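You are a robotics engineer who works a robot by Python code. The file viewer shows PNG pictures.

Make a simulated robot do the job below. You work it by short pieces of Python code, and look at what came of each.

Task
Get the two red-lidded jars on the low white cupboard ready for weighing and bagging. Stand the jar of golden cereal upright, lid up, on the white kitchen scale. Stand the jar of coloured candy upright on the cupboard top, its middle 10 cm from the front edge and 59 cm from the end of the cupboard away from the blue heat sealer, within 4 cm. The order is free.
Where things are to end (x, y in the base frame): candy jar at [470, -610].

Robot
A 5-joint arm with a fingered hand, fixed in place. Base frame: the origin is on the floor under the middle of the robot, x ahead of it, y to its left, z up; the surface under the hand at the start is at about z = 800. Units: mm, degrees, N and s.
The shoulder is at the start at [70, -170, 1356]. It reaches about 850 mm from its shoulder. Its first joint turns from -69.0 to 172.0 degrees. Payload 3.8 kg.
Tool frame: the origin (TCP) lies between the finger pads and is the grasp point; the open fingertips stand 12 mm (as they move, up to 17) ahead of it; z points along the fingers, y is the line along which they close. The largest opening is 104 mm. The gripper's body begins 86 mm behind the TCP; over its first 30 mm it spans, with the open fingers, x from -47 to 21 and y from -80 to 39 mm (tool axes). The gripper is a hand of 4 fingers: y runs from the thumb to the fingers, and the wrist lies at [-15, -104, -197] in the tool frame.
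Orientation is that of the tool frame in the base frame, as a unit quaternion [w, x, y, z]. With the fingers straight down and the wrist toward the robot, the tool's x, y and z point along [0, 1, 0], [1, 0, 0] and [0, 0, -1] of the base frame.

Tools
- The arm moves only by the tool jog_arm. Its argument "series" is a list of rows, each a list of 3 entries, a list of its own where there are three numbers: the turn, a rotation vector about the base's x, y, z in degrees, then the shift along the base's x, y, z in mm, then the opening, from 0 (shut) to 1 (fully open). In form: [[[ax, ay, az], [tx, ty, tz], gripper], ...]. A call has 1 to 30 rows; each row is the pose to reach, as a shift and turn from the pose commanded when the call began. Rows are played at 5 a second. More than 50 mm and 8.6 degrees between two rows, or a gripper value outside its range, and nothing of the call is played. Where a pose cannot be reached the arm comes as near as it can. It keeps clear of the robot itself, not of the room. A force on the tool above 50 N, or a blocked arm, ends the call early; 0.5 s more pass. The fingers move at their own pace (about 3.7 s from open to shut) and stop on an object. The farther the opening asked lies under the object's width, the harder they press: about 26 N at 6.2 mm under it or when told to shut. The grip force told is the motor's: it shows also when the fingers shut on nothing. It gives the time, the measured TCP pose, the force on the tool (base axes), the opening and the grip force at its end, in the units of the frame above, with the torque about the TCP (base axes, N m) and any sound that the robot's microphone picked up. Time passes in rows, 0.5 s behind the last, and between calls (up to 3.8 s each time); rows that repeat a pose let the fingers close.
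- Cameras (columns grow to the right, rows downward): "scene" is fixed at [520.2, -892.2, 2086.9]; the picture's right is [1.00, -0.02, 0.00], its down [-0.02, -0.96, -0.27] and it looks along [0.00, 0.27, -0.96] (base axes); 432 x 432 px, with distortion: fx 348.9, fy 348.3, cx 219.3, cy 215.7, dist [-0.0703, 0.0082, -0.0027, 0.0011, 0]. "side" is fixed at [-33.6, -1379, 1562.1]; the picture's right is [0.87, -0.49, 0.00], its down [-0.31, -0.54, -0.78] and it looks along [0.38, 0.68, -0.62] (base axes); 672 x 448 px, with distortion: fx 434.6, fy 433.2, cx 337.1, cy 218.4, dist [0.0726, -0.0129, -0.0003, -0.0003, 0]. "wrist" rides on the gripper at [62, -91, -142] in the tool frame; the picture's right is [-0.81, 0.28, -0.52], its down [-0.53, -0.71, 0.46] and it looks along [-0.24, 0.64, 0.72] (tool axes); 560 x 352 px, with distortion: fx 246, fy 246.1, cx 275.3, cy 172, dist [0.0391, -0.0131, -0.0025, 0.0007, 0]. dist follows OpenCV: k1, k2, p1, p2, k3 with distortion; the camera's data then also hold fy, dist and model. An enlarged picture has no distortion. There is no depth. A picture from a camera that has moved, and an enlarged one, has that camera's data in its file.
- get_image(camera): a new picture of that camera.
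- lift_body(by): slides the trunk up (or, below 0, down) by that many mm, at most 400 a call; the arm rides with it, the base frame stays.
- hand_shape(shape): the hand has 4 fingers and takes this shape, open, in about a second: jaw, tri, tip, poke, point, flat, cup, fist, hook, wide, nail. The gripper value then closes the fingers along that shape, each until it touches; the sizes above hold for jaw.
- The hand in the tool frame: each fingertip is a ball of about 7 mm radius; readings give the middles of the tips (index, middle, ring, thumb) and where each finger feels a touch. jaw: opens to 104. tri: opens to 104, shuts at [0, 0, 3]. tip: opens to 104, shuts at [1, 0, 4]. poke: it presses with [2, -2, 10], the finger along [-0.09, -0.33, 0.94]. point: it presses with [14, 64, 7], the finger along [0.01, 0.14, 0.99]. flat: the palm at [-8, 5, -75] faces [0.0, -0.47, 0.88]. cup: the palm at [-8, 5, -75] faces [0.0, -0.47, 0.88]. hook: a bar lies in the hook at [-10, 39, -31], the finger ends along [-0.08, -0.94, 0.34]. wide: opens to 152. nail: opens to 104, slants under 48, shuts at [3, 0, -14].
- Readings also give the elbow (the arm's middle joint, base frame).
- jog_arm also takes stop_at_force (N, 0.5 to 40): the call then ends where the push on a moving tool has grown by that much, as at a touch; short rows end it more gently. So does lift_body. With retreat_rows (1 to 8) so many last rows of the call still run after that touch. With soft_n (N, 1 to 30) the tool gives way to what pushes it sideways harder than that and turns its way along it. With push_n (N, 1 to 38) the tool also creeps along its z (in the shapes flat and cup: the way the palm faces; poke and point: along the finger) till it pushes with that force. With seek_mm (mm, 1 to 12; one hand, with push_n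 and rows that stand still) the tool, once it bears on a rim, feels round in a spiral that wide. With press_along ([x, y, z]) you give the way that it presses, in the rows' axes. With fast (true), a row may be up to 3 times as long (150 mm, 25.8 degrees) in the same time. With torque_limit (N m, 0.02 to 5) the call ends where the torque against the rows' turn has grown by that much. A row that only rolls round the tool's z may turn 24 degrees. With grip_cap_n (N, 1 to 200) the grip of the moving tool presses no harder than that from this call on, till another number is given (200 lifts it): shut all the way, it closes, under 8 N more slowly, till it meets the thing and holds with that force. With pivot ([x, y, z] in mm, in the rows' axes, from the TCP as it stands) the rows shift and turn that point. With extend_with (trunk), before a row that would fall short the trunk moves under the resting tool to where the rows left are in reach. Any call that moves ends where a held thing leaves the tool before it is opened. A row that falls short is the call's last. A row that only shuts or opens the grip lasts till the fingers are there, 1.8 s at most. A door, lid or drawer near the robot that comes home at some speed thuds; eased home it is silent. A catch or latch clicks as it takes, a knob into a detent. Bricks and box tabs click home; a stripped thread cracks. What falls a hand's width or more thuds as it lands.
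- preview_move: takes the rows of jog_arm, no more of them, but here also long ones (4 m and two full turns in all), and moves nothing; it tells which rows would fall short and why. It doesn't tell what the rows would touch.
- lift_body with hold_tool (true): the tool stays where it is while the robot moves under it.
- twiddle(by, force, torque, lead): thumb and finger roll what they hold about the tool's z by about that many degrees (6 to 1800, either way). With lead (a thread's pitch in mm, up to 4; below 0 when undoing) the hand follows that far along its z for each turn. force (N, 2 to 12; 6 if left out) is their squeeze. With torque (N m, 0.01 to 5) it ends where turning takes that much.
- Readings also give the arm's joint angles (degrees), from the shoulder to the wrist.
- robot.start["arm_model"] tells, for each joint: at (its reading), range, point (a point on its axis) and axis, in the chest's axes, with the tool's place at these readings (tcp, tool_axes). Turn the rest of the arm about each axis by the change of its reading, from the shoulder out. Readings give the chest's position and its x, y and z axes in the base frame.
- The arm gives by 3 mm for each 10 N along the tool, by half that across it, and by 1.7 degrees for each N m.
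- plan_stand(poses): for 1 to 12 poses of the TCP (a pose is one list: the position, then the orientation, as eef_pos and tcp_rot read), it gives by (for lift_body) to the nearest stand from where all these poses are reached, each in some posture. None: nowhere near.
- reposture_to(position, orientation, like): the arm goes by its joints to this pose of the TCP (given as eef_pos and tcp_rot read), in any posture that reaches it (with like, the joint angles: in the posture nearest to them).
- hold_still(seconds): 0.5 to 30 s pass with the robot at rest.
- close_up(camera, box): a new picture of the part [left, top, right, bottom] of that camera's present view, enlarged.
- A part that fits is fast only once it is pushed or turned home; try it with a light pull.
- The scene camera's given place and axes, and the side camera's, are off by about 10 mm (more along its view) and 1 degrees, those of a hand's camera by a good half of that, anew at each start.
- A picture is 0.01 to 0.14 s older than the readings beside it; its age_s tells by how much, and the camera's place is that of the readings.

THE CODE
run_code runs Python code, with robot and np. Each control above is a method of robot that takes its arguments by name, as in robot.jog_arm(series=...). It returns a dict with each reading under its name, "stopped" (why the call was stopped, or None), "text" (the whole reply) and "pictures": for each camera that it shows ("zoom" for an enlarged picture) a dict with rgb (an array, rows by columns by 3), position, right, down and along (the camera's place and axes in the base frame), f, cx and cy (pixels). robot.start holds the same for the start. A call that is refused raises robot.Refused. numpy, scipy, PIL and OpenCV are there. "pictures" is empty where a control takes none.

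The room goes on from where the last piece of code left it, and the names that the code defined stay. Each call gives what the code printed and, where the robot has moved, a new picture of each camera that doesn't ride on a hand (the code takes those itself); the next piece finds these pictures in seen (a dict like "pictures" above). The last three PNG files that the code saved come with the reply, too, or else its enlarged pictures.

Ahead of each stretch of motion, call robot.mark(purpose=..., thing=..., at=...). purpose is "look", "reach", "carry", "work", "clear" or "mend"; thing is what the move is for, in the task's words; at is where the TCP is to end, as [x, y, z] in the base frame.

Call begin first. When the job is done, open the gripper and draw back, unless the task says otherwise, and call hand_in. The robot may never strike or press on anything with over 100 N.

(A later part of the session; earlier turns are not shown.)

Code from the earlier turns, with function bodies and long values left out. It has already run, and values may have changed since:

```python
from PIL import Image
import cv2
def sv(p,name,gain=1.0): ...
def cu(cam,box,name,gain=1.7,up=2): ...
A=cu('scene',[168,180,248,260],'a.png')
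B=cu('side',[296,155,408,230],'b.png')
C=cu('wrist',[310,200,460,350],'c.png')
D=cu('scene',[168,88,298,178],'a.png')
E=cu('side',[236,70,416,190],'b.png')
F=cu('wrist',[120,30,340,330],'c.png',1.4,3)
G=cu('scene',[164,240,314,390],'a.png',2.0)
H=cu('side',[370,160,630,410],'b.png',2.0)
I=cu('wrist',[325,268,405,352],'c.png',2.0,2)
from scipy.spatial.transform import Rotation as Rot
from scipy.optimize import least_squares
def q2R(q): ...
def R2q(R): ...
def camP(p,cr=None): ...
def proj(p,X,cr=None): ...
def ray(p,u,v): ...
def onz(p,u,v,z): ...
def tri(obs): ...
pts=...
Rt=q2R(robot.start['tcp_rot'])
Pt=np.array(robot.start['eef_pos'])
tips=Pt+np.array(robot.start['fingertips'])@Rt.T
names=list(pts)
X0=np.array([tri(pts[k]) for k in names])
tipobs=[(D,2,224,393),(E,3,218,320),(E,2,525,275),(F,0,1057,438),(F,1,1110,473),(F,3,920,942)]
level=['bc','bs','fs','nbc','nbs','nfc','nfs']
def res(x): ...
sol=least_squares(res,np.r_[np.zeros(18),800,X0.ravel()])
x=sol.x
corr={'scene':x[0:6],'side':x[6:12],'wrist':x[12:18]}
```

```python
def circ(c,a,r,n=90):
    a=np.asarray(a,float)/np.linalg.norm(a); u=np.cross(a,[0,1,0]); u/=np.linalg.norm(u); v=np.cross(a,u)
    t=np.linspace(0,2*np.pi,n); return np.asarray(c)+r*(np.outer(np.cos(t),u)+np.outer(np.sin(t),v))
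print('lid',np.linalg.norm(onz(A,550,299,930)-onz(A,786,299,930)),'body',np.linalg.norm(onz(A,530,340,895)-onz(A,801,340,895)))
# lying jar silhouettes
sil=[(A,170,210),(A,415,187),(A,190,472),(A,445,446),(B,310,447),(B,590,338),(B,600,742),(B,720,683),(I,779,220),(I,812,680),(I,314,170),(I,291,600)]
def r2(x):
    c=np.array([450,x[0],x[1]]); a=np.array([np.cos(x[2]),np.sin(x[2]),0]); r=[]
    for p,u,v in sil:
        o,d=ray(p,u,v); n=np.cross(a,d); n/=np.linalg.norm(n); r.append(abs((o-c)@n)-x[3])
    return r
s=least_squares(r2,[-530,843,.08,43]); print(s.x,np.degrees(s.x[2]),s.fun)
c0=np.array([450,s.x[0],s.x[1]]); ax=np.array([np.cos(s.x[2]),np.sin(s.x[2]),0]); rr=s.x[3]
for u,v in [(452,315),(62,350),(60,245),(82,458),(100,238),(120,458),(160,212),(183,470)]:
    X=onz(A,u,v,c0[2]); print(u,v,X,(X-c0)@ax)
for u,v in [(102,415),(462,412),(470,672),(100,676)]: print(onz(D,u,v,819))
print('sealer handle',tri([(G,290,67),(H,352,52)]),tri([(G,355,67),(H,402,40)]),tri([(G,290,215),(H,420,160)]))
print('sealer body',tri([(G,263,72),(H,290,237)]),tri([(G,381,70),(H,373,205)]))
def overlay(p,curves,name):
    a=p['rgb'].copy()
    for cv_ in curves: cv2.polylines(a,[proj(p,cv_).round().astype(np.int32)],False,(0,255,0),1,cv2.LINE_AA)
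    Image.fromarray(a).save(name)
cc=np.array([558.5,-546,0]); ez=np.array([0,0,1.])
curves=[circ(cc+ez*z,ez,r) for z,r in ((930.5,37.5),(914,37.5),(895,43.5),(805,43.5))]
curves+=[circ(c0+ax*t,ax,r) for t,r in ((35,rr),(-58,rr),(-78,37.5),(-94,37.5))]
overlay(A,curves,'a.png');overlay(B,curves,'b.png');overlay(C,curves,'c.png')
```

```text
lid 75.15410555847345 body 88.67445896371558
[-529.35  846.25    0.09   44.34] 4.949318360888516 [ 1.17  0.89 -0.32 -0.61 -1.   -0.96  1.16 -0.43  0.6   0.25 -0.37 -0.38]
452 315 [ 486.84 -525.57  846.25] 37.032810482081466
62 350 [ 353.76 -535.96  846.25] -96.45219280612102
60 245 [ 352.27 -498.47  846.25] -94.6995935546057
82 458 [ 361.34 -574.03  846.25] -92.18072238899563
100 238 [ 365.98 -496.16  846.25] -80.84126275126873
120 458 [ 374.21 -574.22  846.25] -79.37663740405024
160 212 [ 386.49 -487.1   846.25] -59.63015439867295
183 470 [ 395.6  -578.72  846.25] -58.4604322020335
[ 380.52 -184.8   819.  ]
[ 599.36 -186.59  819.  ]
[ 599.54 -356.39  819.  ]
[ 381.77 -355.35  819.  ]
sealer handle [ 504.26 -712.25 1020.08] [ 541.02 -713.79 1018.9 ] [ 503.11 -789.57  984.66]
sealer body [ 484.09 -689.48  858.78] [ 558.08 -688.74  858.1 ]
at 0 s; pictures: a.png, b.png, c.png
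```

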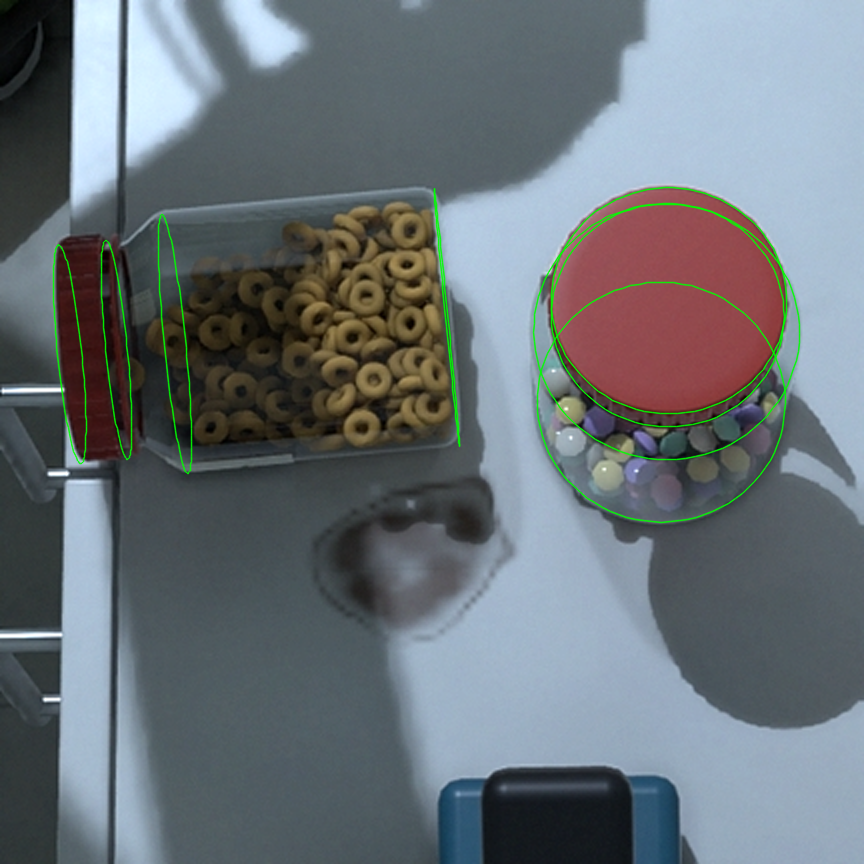

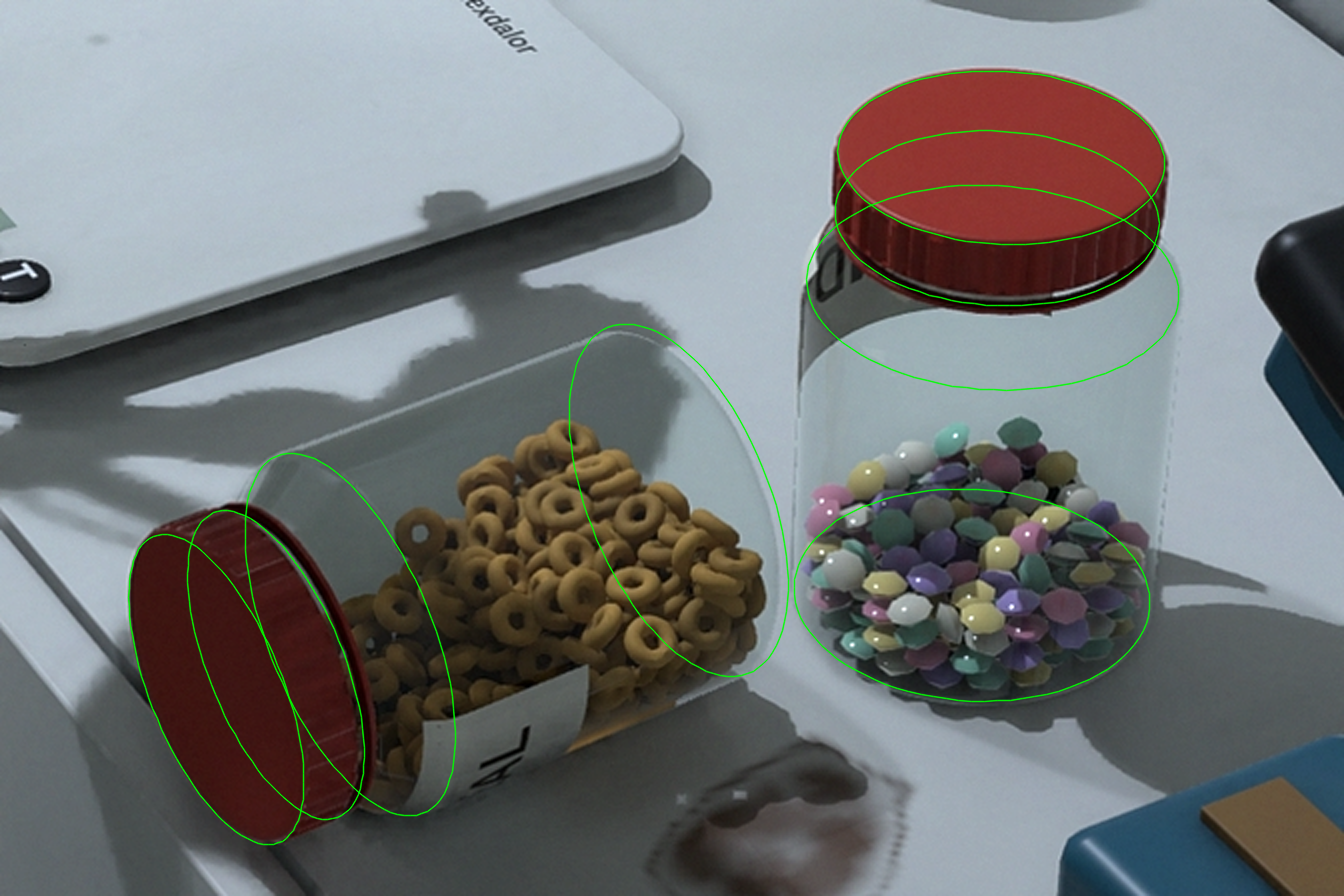

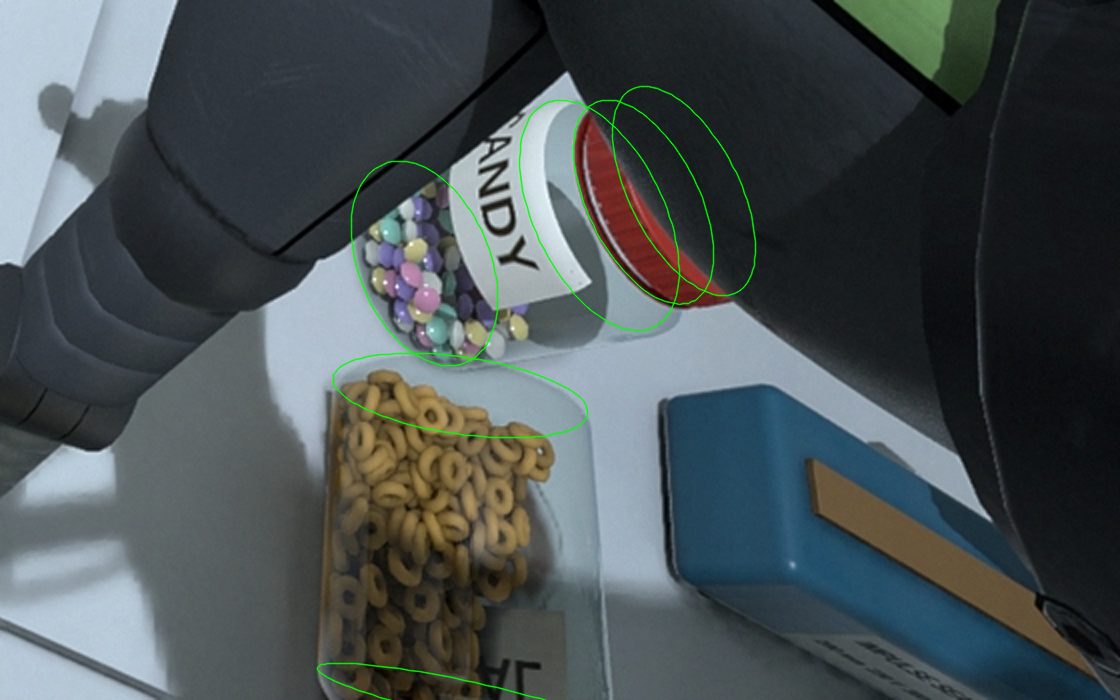

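```python
print('stain',tri([(A,410,505),(B,740,795)]),tri([(A,378,488),(B,682,800)]),tri([(A,514,551),(B,912,790)]))
am=robot.start['arm_model']; AT=np.array(am['at']); PT=np.array(am['point']); AX=np.array(am['axis']); RG=np.array(am['range'])
J=[0,1,3,5,6]; lo=RG[J,0]; hi=RG[J,1]
R0=np.array(am['tool_axes']).T; R0=Rot.from_matrix(R0).as_matrix(); T0=np.array(am['tcp'])
def rodr(a,t):
    a=a/np.linalg.norm(a); K=np.array([[0,-a[2],a[1]],[a[2],0,-a[0]],[-a[1],a[0],0]]); return np.eye(3)+np.sin(t)*K+(1-np.cos(t))*K@K
def fk(q,h,full=False):
    R=np.eye(3); t=np.array([.3,.2,h]); ps=[]
    for qi,j in zip(q,J):
        ps.append(R@PT[j]+t)
        Rj=rodr(AX[j],np.radians(qi-AT[j])); t=t+R@(PT[j]-Rj@PT[j]); R=R@Rj
    if full: return R@T0+t,R@R0,np.array(ps)
    return R@T0+t,R@R0
q0=AT[J]; h0=1355.2
print(fk(q0,h0,True))
def ik6(P,R,qi,hi_=h0):
    def r(x):
        p,Rr=fk(x[:5],x[5]); return np.r_[p-P,200*Rot.from_matrix(Rr@R.T).as_rotvec()]
    s=least_squares(r,np.r_[np.clip(qi,lo+1,hi-1),hi_],bounds=(np.r_[lo,h0-809],np.r_[hi,h0+131]),x_scale=[1,1,1,1,1,5])
    return s.x,np.linalg.norm(s.fun)
yaw=np.radians(4.6); aB=np.array([np.cos(yaw),np.sin(yaw),0])  # lid -> bottom
cB=np.array([450,-529.0,845.6])+35*aB  # bottom centre
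def grasp(th,ph,flip,s=58,deep=4):
    rin=rodr(aB,np.radians(ph))@np.array([0,0,-1.])
    z=np.cos(np.radians(th))*rin+np.sin(np.radians(th))*aB
    y=flip*np.cross(aB,rin); x=np.cross(y,z); R=np.c_[x,y,z]
    return cB-s*aB-R@np.array([-6,0,-deep]),R
for flip in (1,-1):
  for th in (0,20,40,60):
    for ph in (-20,0,20):
        P,R=grasp(th,ph,flip); out=[]
        for qi in ([-50,120,100,-40,40],[-50,120,100,-40,-140],[20,40,80,20,100],[20,40,80,20,-100],[-20,90,90,40,160]):
            x,e=ik6(P,R,qi)
            if e<1 and not any(np.abs(x-o).max()<2 for o in out): out.append(x)
        print(flip,th,ph,R[:,1].round(1),[o.round(0).tolist() for o in out])
```

```text
stain [ 470.38 -581.38  800.95] [ 458.93 -574.5   799.08] [ 506.86 -598.49  800.08]
(array([ 406.7, -261.9, 1027.5]), array([[-0.,  1.,  0.],
       [ 1.,  0., -0.],
       [-0.,  0., -1.]]), array([[  70.2,  -99.9, 1355.3],
       [  70.2, -169.1, 1355.3],
       [ 278.8, -410.4, 1475.5],
       [ 302.3, -276.9, 1224.7],
       [ 335.4, -276.9, 1180.8]]))
1 0 -20 [-0.1  0.9 -0.3] []
1 0 0 [-0.1  1.   0. ] [[-63.0, 124.0, 45.0, 91.0, 39.0, 1084.0]]
1 0 20 [-0.1  0.9  0.3] []
1 20 -20 [-0.1  0.9 -0.3] [[-65.0, 116.0, 74.0, 38.0, 16.0, 1238.0]]
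1 20 0 [-0.1  1.   0. ] [[-54.0, 112.0, 60.0, 73.0, 23.0, 1129.0]]
1 20 20 [-0.1  0.9  0.3] []
1 40 -20 [-0.1  0.9 -0.3] [[-54.0, 101.0, 79.0, 35.0, -6.0, 1221.0]]
1 40 0 [-0.1  1.   0. ] [[-45.0, 99.0, 66.0, 64.0, 7.0, 1143.0]]
1 40 20 [-0.1  0.9  0.3] [[-28.0, 98.0, 55.0, 90.0, 30.0, 1000.0]]
1 60 -20 [-0.1  0.9 -0.3] [[-43.0, 87.0, 76.0, 43.0, -26.0, 1201.0]]
1 60 0 [-0.1  1.   0. ] [[-36.0, 85.0, 66.0, 65.0, -9.0, 1143.0]]
1 60 20 [-0.1  0.9  0.3] [[-24.0, 82.0, 59.0, 81.0, 11.0, 1076.0]]
-1 0 -20 [ 0.1 -0.9  0.3] []
-1 0 0 [ 0.1 -1.  -0. ] [[7.0, 37.0, 77.0, -80.0, 82.0, 1344.0]]
-1 0 20 [ 0.1 -0.9 -0.3] []
-1 20 -20 [ 0.1 -0.9  0.3] [[-11.0, 62.0, 117.0, -92.0, 110.0, 1143.0]]
-1 20 0 [ 0.1 -1.  -0. ] [[-5.0, 39.0, 79.0, -57.0, 102.0, 1377.0]]
-1 20 20 [ 0.1 -0.9 -0.3] []
-1 40 -20 [ 0.1 -0.9  0.3] []
-1 40 0 [ 0.1 -1.  -0. ] [[-26.0, 61.0, 103.0, -52.0, 140.0, 1257.0], [-55.0, 100.0, 110.0, -54.0, -172.0, 1209.0]]
-1 40 20 [ 0.1 -0.9 -0.3] [[-60.0, 103.0, 98.0, -26.0, -157.0, 1249.0]]
-1 60 -20 [ 0.1 -0.9  0.3] []
-1 60 0 [ 0.1 -1.  -0. ] []
-1 60 20 [ 0.1 -0.9 -0.3] [[3.0, 31.0, 32.0, 12.0, 129.0, 1466.0]]
at 0 s; pictures: none, as the robot has not moved
```

```python
def Rz(d): return rodr(ez,np.radians(d))
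Rup=rodr(np.cross(ez,aB),np.pi/2); print(Rup@-aB)
cS=np.array([503,-271,819.])
def place(P,R,psi):
    M=Rz(psi-180-4.6)@Rup
    return cS+M@(P-cB),M@R
seeds=([-50,120,100,-40,40],[-50,120,100,-40,140],[20,40,80,20,100],[20,40,80,20,-20],[-20,90,90,40,60])
def allik(P,R):
    out=[]
    for qi in seeds:
        x,e=ik6(P,R,qi)
        if e<1 and not any(np.abs(x-o).max()<2 for o in out): out.append(x)
    return out
for th in (20,30,40):
    P,R=grasp(th,0,1)
    for psi in (30,60,75,90,105,120,135):
        Pp,Rp=place(P,R,psi)
        print(th,psi,[o.round(0).tolist() for o in allik(Pp,Rp)])
print('candy')
def upgrasp(c,th,psi,s,deep=0):
    z=np.array([np.cos(np.radians(psi))*np.cos(np.radians(th)),np.sin(np.radians(psi))*np.cos(np.radians(th)),-np.sin(np.radians(th))])
    y=np.array([np.sin(np.radians(psi)),-np.cos(np.radians(psi)),0]); R=np.c_[np.cross(y,z),y,z]
    return np.array([c[0],c[1],800.8+s])-R@np.array([-6,0,-deep]),R
for th in (40,60,75,90,105,120):
    for psi in (0,30,45,60,75,90,120):
        a=allik(*upgrasp([558.5,-546],th,psi,80)); b=allik(*upgrasp([470,-610],th,psi,80))
        print(th,psi,[o.round(0).tolist() for o in a],[o.round(0).tolist() for o in b])
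```

```text
[0. 0. 1.]
20 30 [[-8.0, 46.0, 139.0, -61.0, 126.0, 1065.0]]
20 60 [[-21.0, 78.0, 122.0, -11.0, 149.0, 1079.0]]
20 75 [[-19.0, 90.0, 114.0, 11.0, 156.0, 1035.0]]
20 90 []
20 105 []
20 120 []
20 135 []
30 30 [[-9.0, 35.0, 133.0, -61.0, 109.0, 1143.0]]
30 60 [[-24.0, 92.0, 126.0, -18.0, 155.0, 1072.0]]
30 75 [[-23.0, 98.0, 116.0, 5.0, 155.0, 1051.0]]
30 90 []
30 105 []
30 120 []
30 135 []
40 30 [[-7.0, 28.0, 128.0, -65.0, 96.0, 1193.0]]
40 60 [[-28.0, 106.0, 128.0, -24.0, 162.0, 1075.0]]
40 75 [[-27.0, 106.0, 118.0, -1.0, 155.0, 1067.0]]
40 90 [[-20.0, 114.0, 108.0, 24.0, 156.0, 996.0]]
40 105 []
40 120 []
40 135 []
candy
40 0 [[4.0, 47.0, 89.0, -55.0, 122.0, 1229.0]] [[-19.0, 65.0, 90.0, -41.0, 148.0, 1253.0]]
40 30 [[-34.0, 101.0, 89.0, -12.0, 172.0, 1115.0]] [[-29.0, 77.0, 75.0, 2.0, 147.0, 1230.0]]
40 45 [[-31.0, 102.0, 79.0, 11.0, 165.0, 1082.0]] [[-31.0, 85.0, 66.0, 24.0, 148.0, 1182.0]]
40 60 [[-27.0, 111.0, 64.0, 41.0, 166.0, 968.0]] [[-31.0, 94.0, 55.0, 48.0, 150.0, 1092.0]]
40 75 [] []
40 90 [] []
40 120 [] []
60 0 [[16.0, 38.0, 74.0, -64.0, 98.0, 1301.0]] [[8.0, 39.0, 53.0, -36.0, 104.0, 1424.0]]
60 30 [] [[-51.0, 101.0, 81.0, -10.0, 165.0, 1233.0]]
60 45 [[-48.0, 116.0, 79.0, 1.0, 168.0, 1151.0]] [[-46.0, 98.0, 74.0, 8.0, 150.0, 1212.0]]
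60 60 [[-43.0, 115.0, 71.0, 22.0, 157.0, 1097.0]] [[-43.0, 100.0, 65.0, 28.0, 141.0, 1173.0]]
60 75 [[-37.0, 122.0, 53.0, 52.0, 154.0, 966.0]] [[-42.0, 105.0, 52.0, 51.0, 137.0, 1097.0]]
60 90 [] []
60 120 [] []
75 0 [[29.0, 38.0, 74.0, -86.0, 81.0, 1231.0]] [[18.0, 37.0, 46.0, -48.0, 88.0, 1427.0]]
75 30 [] []
75 45 [] [[-60.0, 111.0, 76.0, -3.0, 156.0, 1248.0]]
75 60 [[-56.0, 123.0, 73.0, 8.0, 156.0, 1171.0]] [[-53.0, 107.0, 71.0, 12.0, 140.0, 1219.0]]
75 75 [[-49.0, 122.0, 67.0, 26.0, 143.0, 1114.0]] [[-50.0, 107.0, 63.0, 29.0, 128.0, 1183.0]]
75 90 [[-44.0, 125.0, 53.0, 51.0, 135.0, 1011.0]] [[-48.0, 110.0, 53.0, 49.0, 120.0, 1124.0]]
75 120 [] []
90 0 [] [[25.0, 40.0, 55.0, -74.0, 75.0, 1346.0]]
90 30 [[31.0, 32.0, 48.0, -56.0, 49.0, 1369.0]] []
90 45 [] []
90 60 [] [[-66.0, 117.0, 74.0, -4.0, 143.0, 1264.0]]
90 75 [[-61.0, 128.0, 72.0, 6.0, 141.0, 1196.0]] [[-58.0, 112.0, 72.0, 8.0, 124.0, 1233.0]]
90 90 [[-53.0, 125.0, 69.0, 21.0, 125.0, 1143.0]] [[-53.0, 110.0, 67.0, 23.0, 110.0, 1205.0]]
90 120 [] [[-49.0, 114.0, 49.0, 60.0, 90.0, 1102.0]]
105 0 [] []
105 30 [] [[22.0, 39.0, 57.0, -67.0, 43.0, 1350.0]]
105 45 [[33.0, 36.0, 69.0, -79.0, 26.0, 1244.0]] [[25.0, 35.0, 35.0, -39.0, 31.0, 1440.0]]
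105 60 [[34.0, 29.0, 31.0, -36.0, 15.0, 1422.0]] []
105 75 [] []
105 90 [[-62.0, 130.0, 77.0, -2.0, 121.0, 1208.0]] [[-57.0, 111.0, 78.0, -1.0, 103.0, 1239.0]]
105 120 [[-47.0, 122.0, 70.0, 28.0, 90.0, 1111.0]] [[-49.0, 107.0, 67.0, 30.0, 74.0, 1193.0]]
120 0 [] []
120 30 [] []
120 45 [] [[22.0, 45.0, 79.0, -86.0, 23.0, 1222.0]]
120 60 [] [[13.0, 41.0, 68.0, -59.0, 18.0, 1341.0]]
120 75 [[23.0, 33.0, 67.0, -57.0, 1.0, 1316.0]] [[19.0, 34.0, 36.0, -23.0, 3.0, 1461.0]]
120 90 [] [[-61.0, 115.0, 86.0, -23.0, 99.0, 1247.0]]
120 120 [[-45.0, 119.0, 84.0, 3.0, 77.0, 1141.0]] [[-44.0, 99.0, 80.0, 8.0, 58.0, 1219.0]]
at 0 s; pictures: none, as the robot has not moved
```

```python
Pg,Rg=grasp(25,0,1,s=56,deep=4)
xg,e=ik6(Pg,Rg,[-52,109,62,70,19],1130); print(Pg,xg,e)
for psi in (45,50,55,60,65,70):
    print(psi,allik(*place(Pg,Rg,psi)))
def ik5(P,R,qi,h,w=60):
    def r(q):
        p,Rr=fk(q,h); return np.r_[5*(p-P),w*Rot.from_matrix(Rr@R.T).as_rotvec()]
    return least_squares(r,np.clip(qi,lo+2.1,hi-2.1),bounds=(lo+2,hi-2)).x
def ease(n):
    t=np.arange(1,n+1)/n; return .35*t+.65*(3*t**2-2*t**3)
def mkrows(poses,Pc,Rc,g):
    g=np.broadcast_to(g,len(poses)); rows=[]; pp,Rp=Pc,Rc; mx=[0,0]
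    for (P,R),gi in zip(poses,g):
        rows.append([np.degrees(Rot.from_matrix(R@Rc.T).as_rotvec()).round(3).tolist(),(P-Pc).round(2).tolist(),float(gi)])
        mx=[max(mx[0],np.linalg.norm(P-pp)),max(mx[1],np.degrees(Rot.from_matrix(R@Rp.T).magnitude()))]; pp,Rp=P,R
    print('rows',len(rows),'max step',np.round(mx,1)); return rows
def slerp(Ra,Rb,t): return Rot.from_rotvec(t*Rot.from_matrix(Rb@Ra.T).as_rotvec()).as_matrix()@Ra
Ptop=Pg+ez*(h0-xg[5])
poses=[]; q=q0
for t in ease(17):
    P=Pt+(Ptop-Pt)*t; R=slerp(Rt,Rg,t); q=ik5(P,R,q,h0); p,Rr=fk(q,h0); poses.append((p,Rr))
    print(q.round(0),p.round(0),np.degrees(Rot.from_matrix(Rr@R.T).magnitude()).round(1))
rows1=mkrows(poses,Pt,Rt,1)
print(robot.preview_move(series=rows1)['text'])
print(robot.plan_stand(poses=[list(Pg)+R2q(Rg)])['text'])
```

```text
[ 425.33 -530.98  839.44] [ -51.89  109.33   61.82   69.82   19.79 1131.17] 1.2796191433658666e-11
45 [array([ -19.76,   90.47,  136.43,  -41.48,  163.03, 1030.47])]
50 [array([ -20.92,   84.72,  131.84,  -32.14,  155.48, 1056.22])]
55 [array([ -21.98,   83.79,  127.7 ,  -23.27,  152.66, 1069.19])]
60 [array([ -22.58,   85.16,  124.06,  -14.97,  152.12, 1072.26])]
65 [array([ -22.68,   87.58,  120.75,   -7.05,  152.65, 1068.12])]
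70 [array([ -22.24,   90.55,  117.64,    0.67,  153.83, 1057.69])]
[-51. 130. 137. -45. 128.] [ 407. -269. 1028.] 0.1
[-49. 123. 136. -43. 117.] [ 408. -280. 1030.] 1.1
[-46. 114. 136. -42. 104.] [ 409. -293. 1032.] 3.8
[-44. 108. 136. -45.  92.] [ 410. -309. 1034.] 8.6
[-43. 103. 136. -48.  81.] [ 411. -326. 1036.] 14.4
[-42. 101. 136. -52.  72.] [ 412. -345. 1038.] 20.9
[-41.  99. 136. -54.  62.] [ 414. -365. 1041.] 27.6
[-41.  97. 135. -57.  53.] [ 415. -386. 1044.] 34.4
[-40.  96. 134. -59.  44.] [ 417. -407. 1047.] 41.0
[-40.  95. 132. -60.  36.] [ 418. -427. 1049.] 47.3
[-40.  94. 131. -61.  28.] [ 420. -447. 1052.] 53.2
[-40.  94. 129. -61.  20.] [ 421. -466. 1054.] 58.5
[-40.  93. 127. -61.  13.] [ 422. -484. 1057.] 63.2
[-40.  93. 125. -61.   7.] [ 424. -500. 1059.] 67.2
[-40.  93. 123. -61.   2.] [ 425. -513. 1061.] 70.4
[-40.  92. 122. -61.  -3.] [ 425. -523. 1062.] 72.8
[-40.  92. 121. -61.  -6.] [ 426. -531. 1063.] 74.4
rows 17 max step [21.1  8.2]
every row is in reach
fingertips at the last pose, as now bent (base frame): [[460.0, -512.0, 1021.0], [473.0, -510.0, 1032.0], [483.0, -505.0, 1045.0], [388.0, -555.0, 1103.0]]
by: None
at 0 s; pictures: scene, side
```

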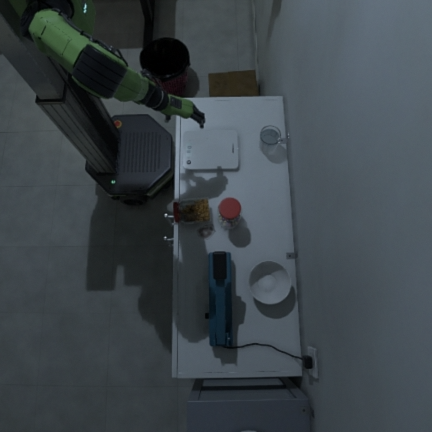

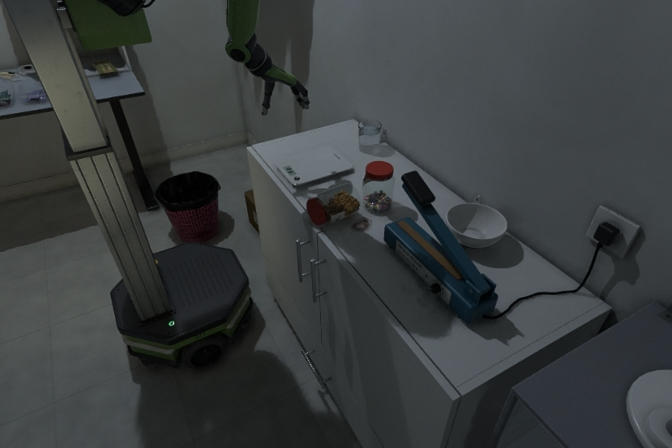

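```python
qs=[q0+(xg[:5]-q0)*t for t in ease(20)]
poses=[fk(q,h0) for q in qs]
for q,(p,R) in zip(qs,poses): print(q.round(0),p.round(0),R[:,2].round(2))
rows1=mkrows(poses,Pt,Rt,1)
r=robot.preview_move(series=rows1); print(r['text']); print(r.keys())
```

```text
[-53. 134. 136. -45. 132.] [ 410. -266. 1024.] [-0.01 -0.01 -1.  ]
[-53. 133. 133. -41. 129.] [ 415. -272. 1020.] [-0.02 -0.03 -1.  ]
[-53. 132. 130. -36. 124.] [ 420. -281. 1015.] [-0.04 -0.05 -1.  ]
[-53. 131. 127. -31. 119.] [ 427. -291. 1010.] [-0.05 -0.07 -1.  ]
[-53. 130. 123. -25. 113.] [ 433. -303. 1006.] [-0.05 -0.09 -0.99]
[-53. 128. 119. -18. 107.] [ 440. -318. 1002.] [-0.06 -0.12 -0.99]
[-53. 127. 114. -11. 100.] [ 446. -334. 1000.] [-0.05 -0.14 -0.99]
[-53. 125. 109.  -4.  92.] [ 452. -352.  999.] [-0.03 -0.16 -0.99]
[-53. 124. 104.   4.  85.] [ 457. -371. 1000.] [-0.01 -0.17 -0.99]
[-52. 122. 100.  11.  77.] [ 460. -390. 1002.] [ 0.02 -0.18 -0.98]
[-52. 120.  95.  19.  70.] [ 462. -410. 1006.] [ 0.06 -0.18 -0.98]
[-52. 119.  90.  27.  62.] [ 462. -430. 1011.] [ 0.11 -0.17 -0.98]
[-52. 117.  85.  34.  55.] [ 460. -449. 1017.] [ 0.15 -0.15 -0.98]
[-52. 116.  80.  41.  48.] [ 457. -467. 1024.] [ 0.2  -0.13 -0.97]
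[-52. 114.  76.  48.  42.] [ 452. -483. 1032.] [ 0.25 -0.1  -0.96]
[-52. 113.  72.  54.  36.] [ 446. -497. 1039.] [ 0.3  -0.07 -0.95]
[-52. 112.  69.  59.  30.] [ 440. -509. 1047.] [ 0.34 -0.04 -0.94]
[-52. 111.  66.  64.  26.] [ 435. -518. 1053.] [ 0.37 -0.01 -0.93]
[-52. 110.  63.  67.  22.] [ 429. -526. 1059.] [ 0.4   0.02 -0.92]
[-52. 109.  62.  70.  20.] [ 425. -531. 1063.] [ 0.42  0.03 -0.91]
rows 20 max step [20.4  6.7]
every row is in reach
fingertips at the last pose, as now bent (base frame): [[416.0, -474.0, 1059.0], [432.0, -471.0, 1065.0], [446.0, -470.0, 1076.0], [431.0, -590.0, 1063.0]]
dict_keys(['stopped', 'text', 'every row is in reach', 'fingertips at the last pose, as now bent (base frame)', 'pictures'])
at 0 s; pictures: scene, side
```

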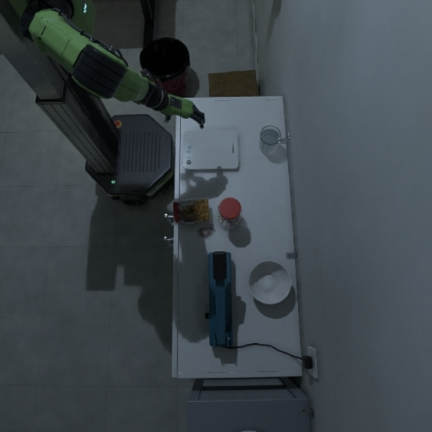

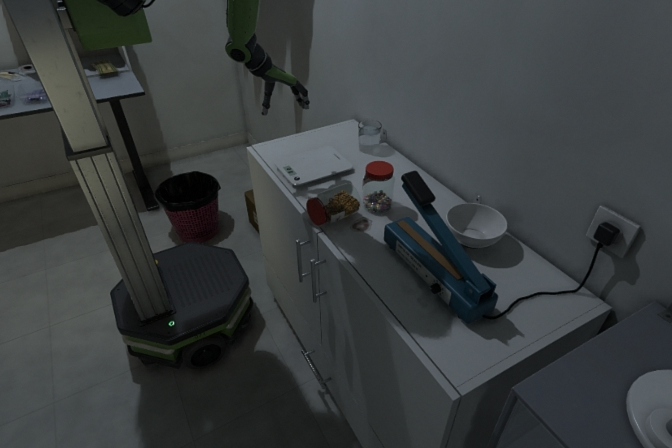

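```python
Pp,Rp=place(Pg,Rg,60); xp,e=ik6(Pp,Rp,[-22,85,124,-15,152],1072)
jar_t=np.vstack([circ(cB-aB*s_,aB,r_,24) for s_,r_ in ((0,44.5),(45,44.5),(94,44.5),(130,38))]); jar_t=(jar_t-Pg)@Rg
a_t=Rg.T@(-aB)
def report(q,h):
    p,R,ps=fk(q,h,True); Jw=p+jar_t@R.T
    dc=np.hypot(np.maximum(np.hypot(Jw[:,0]-558.5,Jw[:,1]+546)-45,0),np.maximum(Jw[:,2]-931,0)).min()
    print(np.round(q),p.round(0),'axis',(R@a_t).round(2),'minz',Jw[:,2].min().round(0),'candy',dc.round(0),'elbow',ps[2].round(0),'wrist',ps[3].round(0))
for t in np.linspace(0,1,15): report(xg[:5]+(xp[:5]-xg[:5])*t,xg[5])
```

```text
[-52. 109.  62.  70.  20.] [ 425. -531.  839.] axis [-1.   -0.08 -0.  ] minz 802.0 candy 27.0 elbow [ 177. -490. 1177.] wrist [ 364. -641. 1025.]
[-50. 108.  66.  64.  29.] [ 428. -519.  830.] axis [-1.    0.08  0.06] minz 789.0 candy 25.0 elbow [ 168. -493. 1175.] wrist [ 360. -627. 1014.]
[-48. 106.  71.  58.  39.] [ 432. -504.  823.] axis [-0.97  0.22  0.12] minz 778.0 candy 23.0 elbow [ 159. -496. 1172.] wrist [ 357. -613. 1004.]
[-46. 104.  75.  52.  48.] [ 436. -487.  818.] axis [-0.91  0.36  0.19] minz 769.0 candy 22.0 elbow [ 150. -498. 1168.] wrist [ 354. -597.  995.]
[-44. 102.  80.  46.  58.] [ 442. -468.  816.] axis [-0.84  0.47  0.27] minz 763.0 candy 24.0 elbow [ 142. -501. 1164.] wrist [ 352. -579.  988.]
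[-41. 101.  84.  40.  67.] [ 448. -448.  816.] axis [-0.75  0.56  0.36] minz 759.0 candy 29.0 elbow [ 134. -503. 1159.] wrist [ 351. -561.  983.]
[-39.  99.  88.  33.  77.] [ 455. -427.  819.] axis [-0.65  0.62  0.45] minz 758.0 candy 37.0 elbow [ 127. -505. 1154.] wrist [ 349. -541.  979.]
[-37.  97.  93.  27.  86.] [ 463. -404.  825.] axis [-0.54  0.64  0.55] minz 760.0 candy 48.0 elbow [ 120. -506. 1148.] wrist [ 348. -521.  977.]
[-35.  96.  97.  21.  95.] [ 471. -382.  833.] axis [-0.43  0.64  0.64] minz 765.0 candy 63.0 elbow [ 113. -507. 1141.] wrist [ 346. -500.  976.]
[-33.  94. 102.  15. 105.] [ 478. -360.  845.] axis [-0.32  0.6   0.73] minz 774.0 candy 80.0 elbow [ 107. -508. 1134.] wrist [ 344. -479.  978.]
[-31.  92. 106.   9. 114.] [ 486. -338.  859.] axis [-0.23  0.53  0.82] minz 787.0 candy 100.0 elbow [ 102. -508. 1127.] wrist [ 342. -458.  981.]
[-29.  90. 111.   3. 124.] [ 493. -318.  875.] axis [-0.14  0.43  0.89] minz 805.0 candy 121.0 elbow [  97. -509. 1119.] wrist [ 338. -436.  985.]
[-27.  89. 115.  -3. 133.] [ 499. -298.  894.] axis [-0.08  0.3   0.95] minz 825.0 candy 144.0 elbow [  93. -509. 1111.] wrist [ 334. -415.  991.]
[-25.  87. 120.  -9. 143.] [ 503. -281.  915.] axis [-0.03  0.16  0.99] minz 850.0 candy 168.0 elbow [  89. -508. 1102.] wrist [ 329. -394.  999.]
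[-23.  85. 124. -15. 152.] [ 506. -266.  938.] axis [-0.  0.  1.] minz 878.0 candy 191.0 elbow [  87. -507. 1094.] wrist [ 323. -374. 1007.]
at 0 s; pictures: none, as the robot has not moved
```

```python
def st(r):
    global Pc,Rc,qc,hc,last
    last=r; Pc=np.array(r['eef_pos'],float); Rc=q2R(r['tcp_rot']); qc=np.array(r['joint angles'])[J]; hc=r['chest position'][2]
    print(r['text']); p,R=fk(qc,hc); print('model err',p-Pc,np.degrees(Rot.from_matrix(R@Rc.T).as_rotvec()))
robot.mark(purpose='reach',thing='jar of golden cereal',at=Pg.round().tolist())
qs=[q0+(xg[:5]-q0)*t for t in ease(17)]
rows1=mkrows([fk(q,h0) for q in qs],Pt,Rt,1)
st(robot.jog_arm(series=rows1))
print('off',Pc-Pg,np.degrees(Rot.from_matrix(Rc@Rg.T).as_rotvec()))
```

```text
rows 17 max step [24.   7.8]
clock: 4.0
eef_pos: [425.4, -532.0, 1063.8]
tcp_rot: [0.217, -0.039, 0.975, 0.006]
contact_force: [-0.3, -0.8, -0.7]
wrist_torque: [0.01, 0.02, -0.01]
finger_gap: 103.7
gripper_force: 0.0
shape: jaw
fingertips: [[6.0, 57.6, 3.0], [-11.5, 58.8, 3.8], [-27.1, 59.7, 0.4], [0.5, -58.8, 2.4]]
joint angles: [-51.9, 109.3, 0.0, 62.0, 0.0, 69.3, 19.6]
elbow: [177.2, -489.3, 1407.2]
joints allow a turn about the tool's z of: [20.0, -10.0]
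trunk travel left (down, up): [-809.0, 131.0]
chest position: [0.7, 0.3, 1357.4]
chest axes: [[1.0, 0.0, -0.0002], [0.0, 1.0, 0.0002], [0.0002, -0.0002, 1.0]]
model err [0.73 0.62 0.81] [-0.   -0.12  0.01]
off [  0.07  -1.02 224.36] [-0.29 -0.11 -0.09]
at 4 s; pictures: scene, side
```

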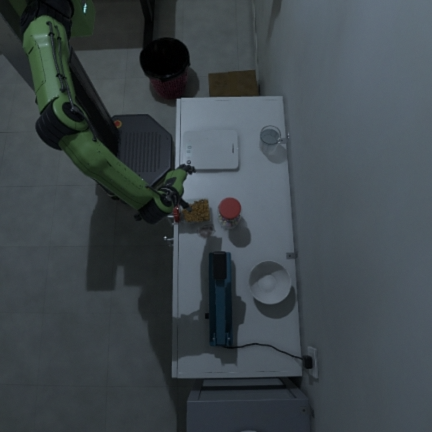

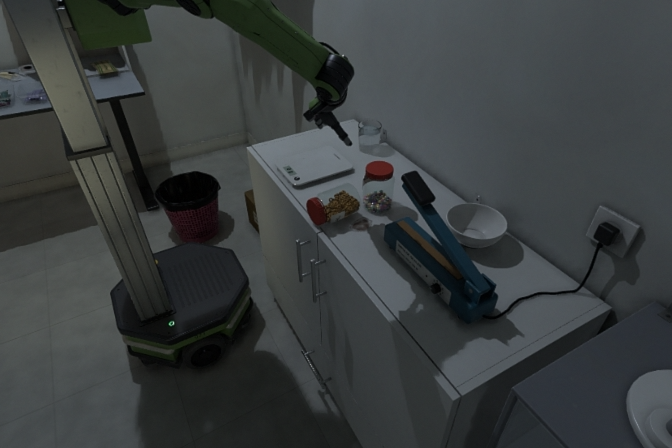

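```python
def cu2(cam,box,name,gain=1.7,up=2):
    p=cu(cam,box,name,gain,up); p['cam']=cam; return p
def tipsW(): return Pc+np.array(last['fingertips'])@Rc.T
def tipcurves(p):
    o,_=camP(p); return [circ(t,t-o,7,20) for t in tipsW()]
jc=[circ(cB-aB*s_,aB,r_) for s_,r_ in ((3,44.5),(93,44.5),(113,38),(129,38))]
kc=[circ(cc+ez*z,ez,r) for z,r in ((930.5,37.5),(914,37.5),(895,44.5),(805,44.5))]
W1=cu2('wrist',[140,60,420,260],'a.png',1.7); overlay(W1,jc+kc+tipcurves(W1),'a.png')
S1=cu2('side',[280,90,430,235],'b.png',1.9); overlay(S1,jc+kc+tipcurves(S1),'b.png')
A1=cu2('scene',[160,155,250,245],'c.png',1.9); overlay(A1,jc+kc+tipcurves(A1),'c.png')
```

```text
at 4 s; pictures: a.png, b.png, c.png
```

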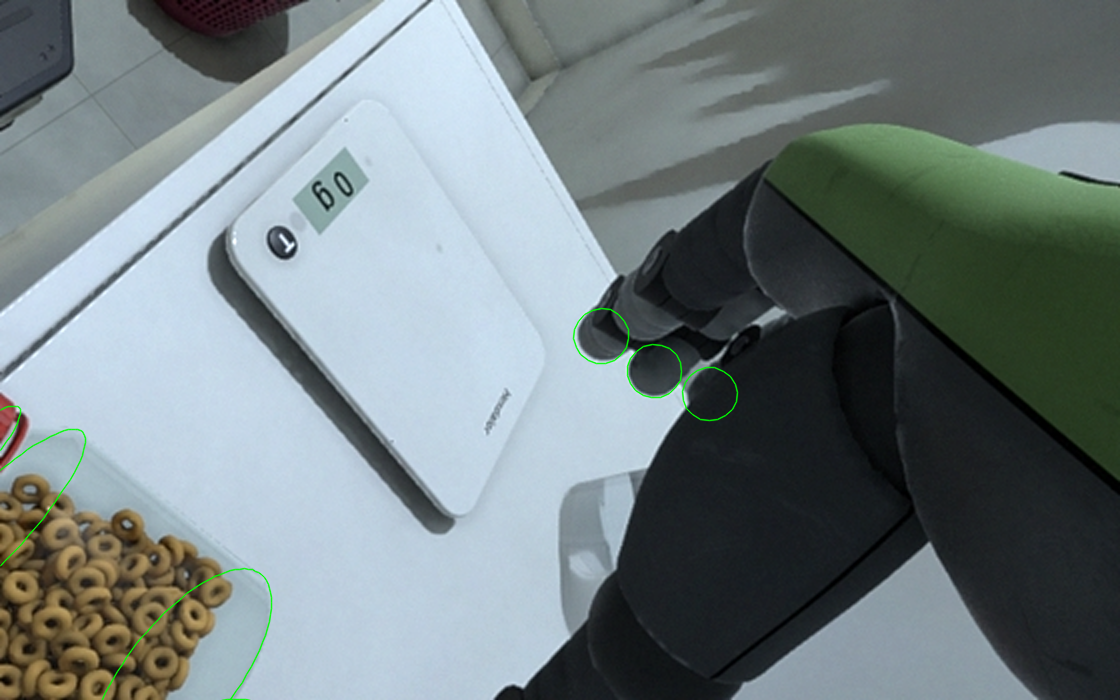

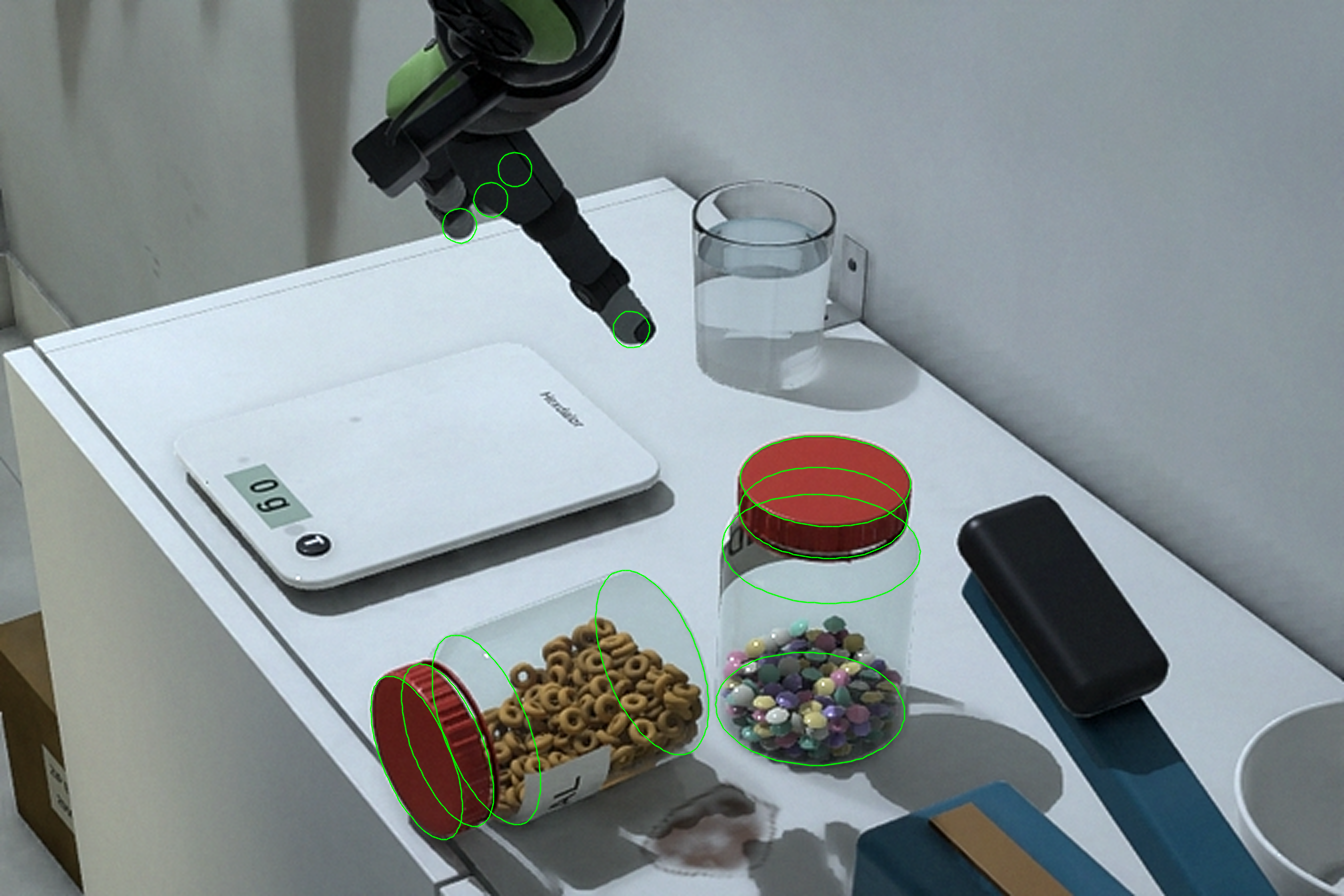

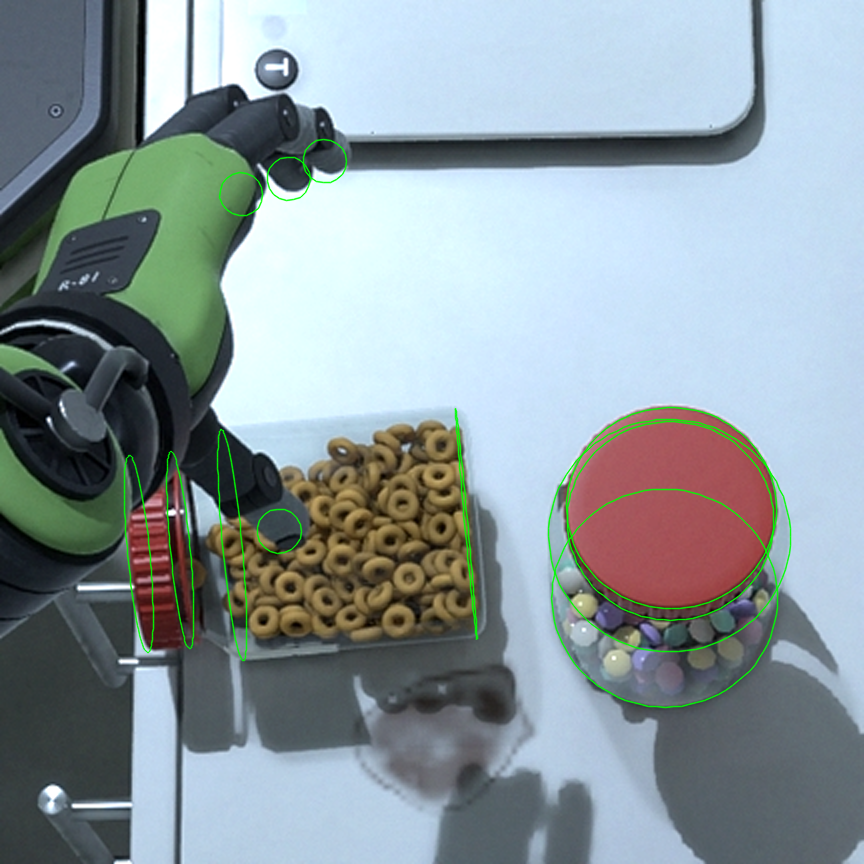

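```python
st(robot.lift_body(by=-185))
print('off',Pc-Pg)
W1=cu2('wrist',[100,100,380,340],'a.png',1.7); overlay(W1,jc+kc+tipcurves(W1),'a.png')
if np.hypot(*(Pc-Pg)[:2])<3 and not last['stopped']:
    st(robot.lift_body(by=float(Pg[2]-Pc[2]),stop_at_force=6))
S1=cu2('side',[280,130,430,235],'b.png',1.9); overlay(S1,jc+tipcurves(S1),'b.png')
W2=cu2('wrist',[120,100,400,320],'c.png',1.7); overlay(W2,jc+tipcurves(W2),'c.png')
```

```text
clock: 6.7
eef_pos: [425.1, -532.0, 879.6]
tcp_rot: [0.217, -0.039, 0.975, 0.008]
contact_force: [-0.1, 0.0, -0.2]
wrist_torque: [-0.03, 0.03, 0.0]
finger_gap: 103.7
gripper_force: 0.1
shape: jaw
fingertips: [[6.0, 57.6, 3.0], [-11.5, 58.8, 3.8], [-27.1, 59.7, 0.4], [0.5, -58.8, 2.4]]
joint angles: [-51.9, 109.3, 0.0, 62.0, 0.0, 69.5, 19.8]
elbow: [173.9, -489.1, 1217.5]
trunk travel left (down, up): [-624.0, 316.0]
chest position: [-0.7, 0.4, 1172.6]
chest axes: [[1.0, 0.0, 0.0001], [0.0, 1.0, 0.0001], [-0.0001, -0.0001, 1.0]]
model err [0.47 1.26 0.39] [-0.02  0.07 -0.07]
off [-0.23 -1.02 40.16]
clock: 9.8
eef_pos: [424.2, -531.2, 839.1]
tcp_rot: [0.217, -0.039, 0.975, 0.007]
contact_force: [-0.2, 0.6, 0.9]
wrist_torque: [0.0, -0.01, 0.0]
finger_gap: 104.0
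gripper_force: 0.0
shape: jaw
fingertips: [[6.4, 59.1, 3.3], [-11.5, 58.8, 3.8], [-27.1, 59.7, 0.4], [0.1, -59.6, 2.6]]
touch: [[9.1, 41.2, -22.5], -, -, [2.5, -44.4, -18.5]]
joint angles: [-51.9, 109.3, 0.0, 62.1, 0.0, 69.3, 19.8]
elbow: [177.8, -489.5, 1180.5]
trunk travel left (down, up): [-583.0, 357.0]
chest position: [0.2, 0.1, 1132.5]
chest axes: [[1.0, 0.0, 0.0002], [0.0, 1.0, 0.0001], [-0.0002, -0.0001, 1.0]]
model err [1.65 0.54 0.38] [ 0.02  0.04 -0.1 ]
at 10 s; pictures: scene, side, a.png, b.png, c.png
```

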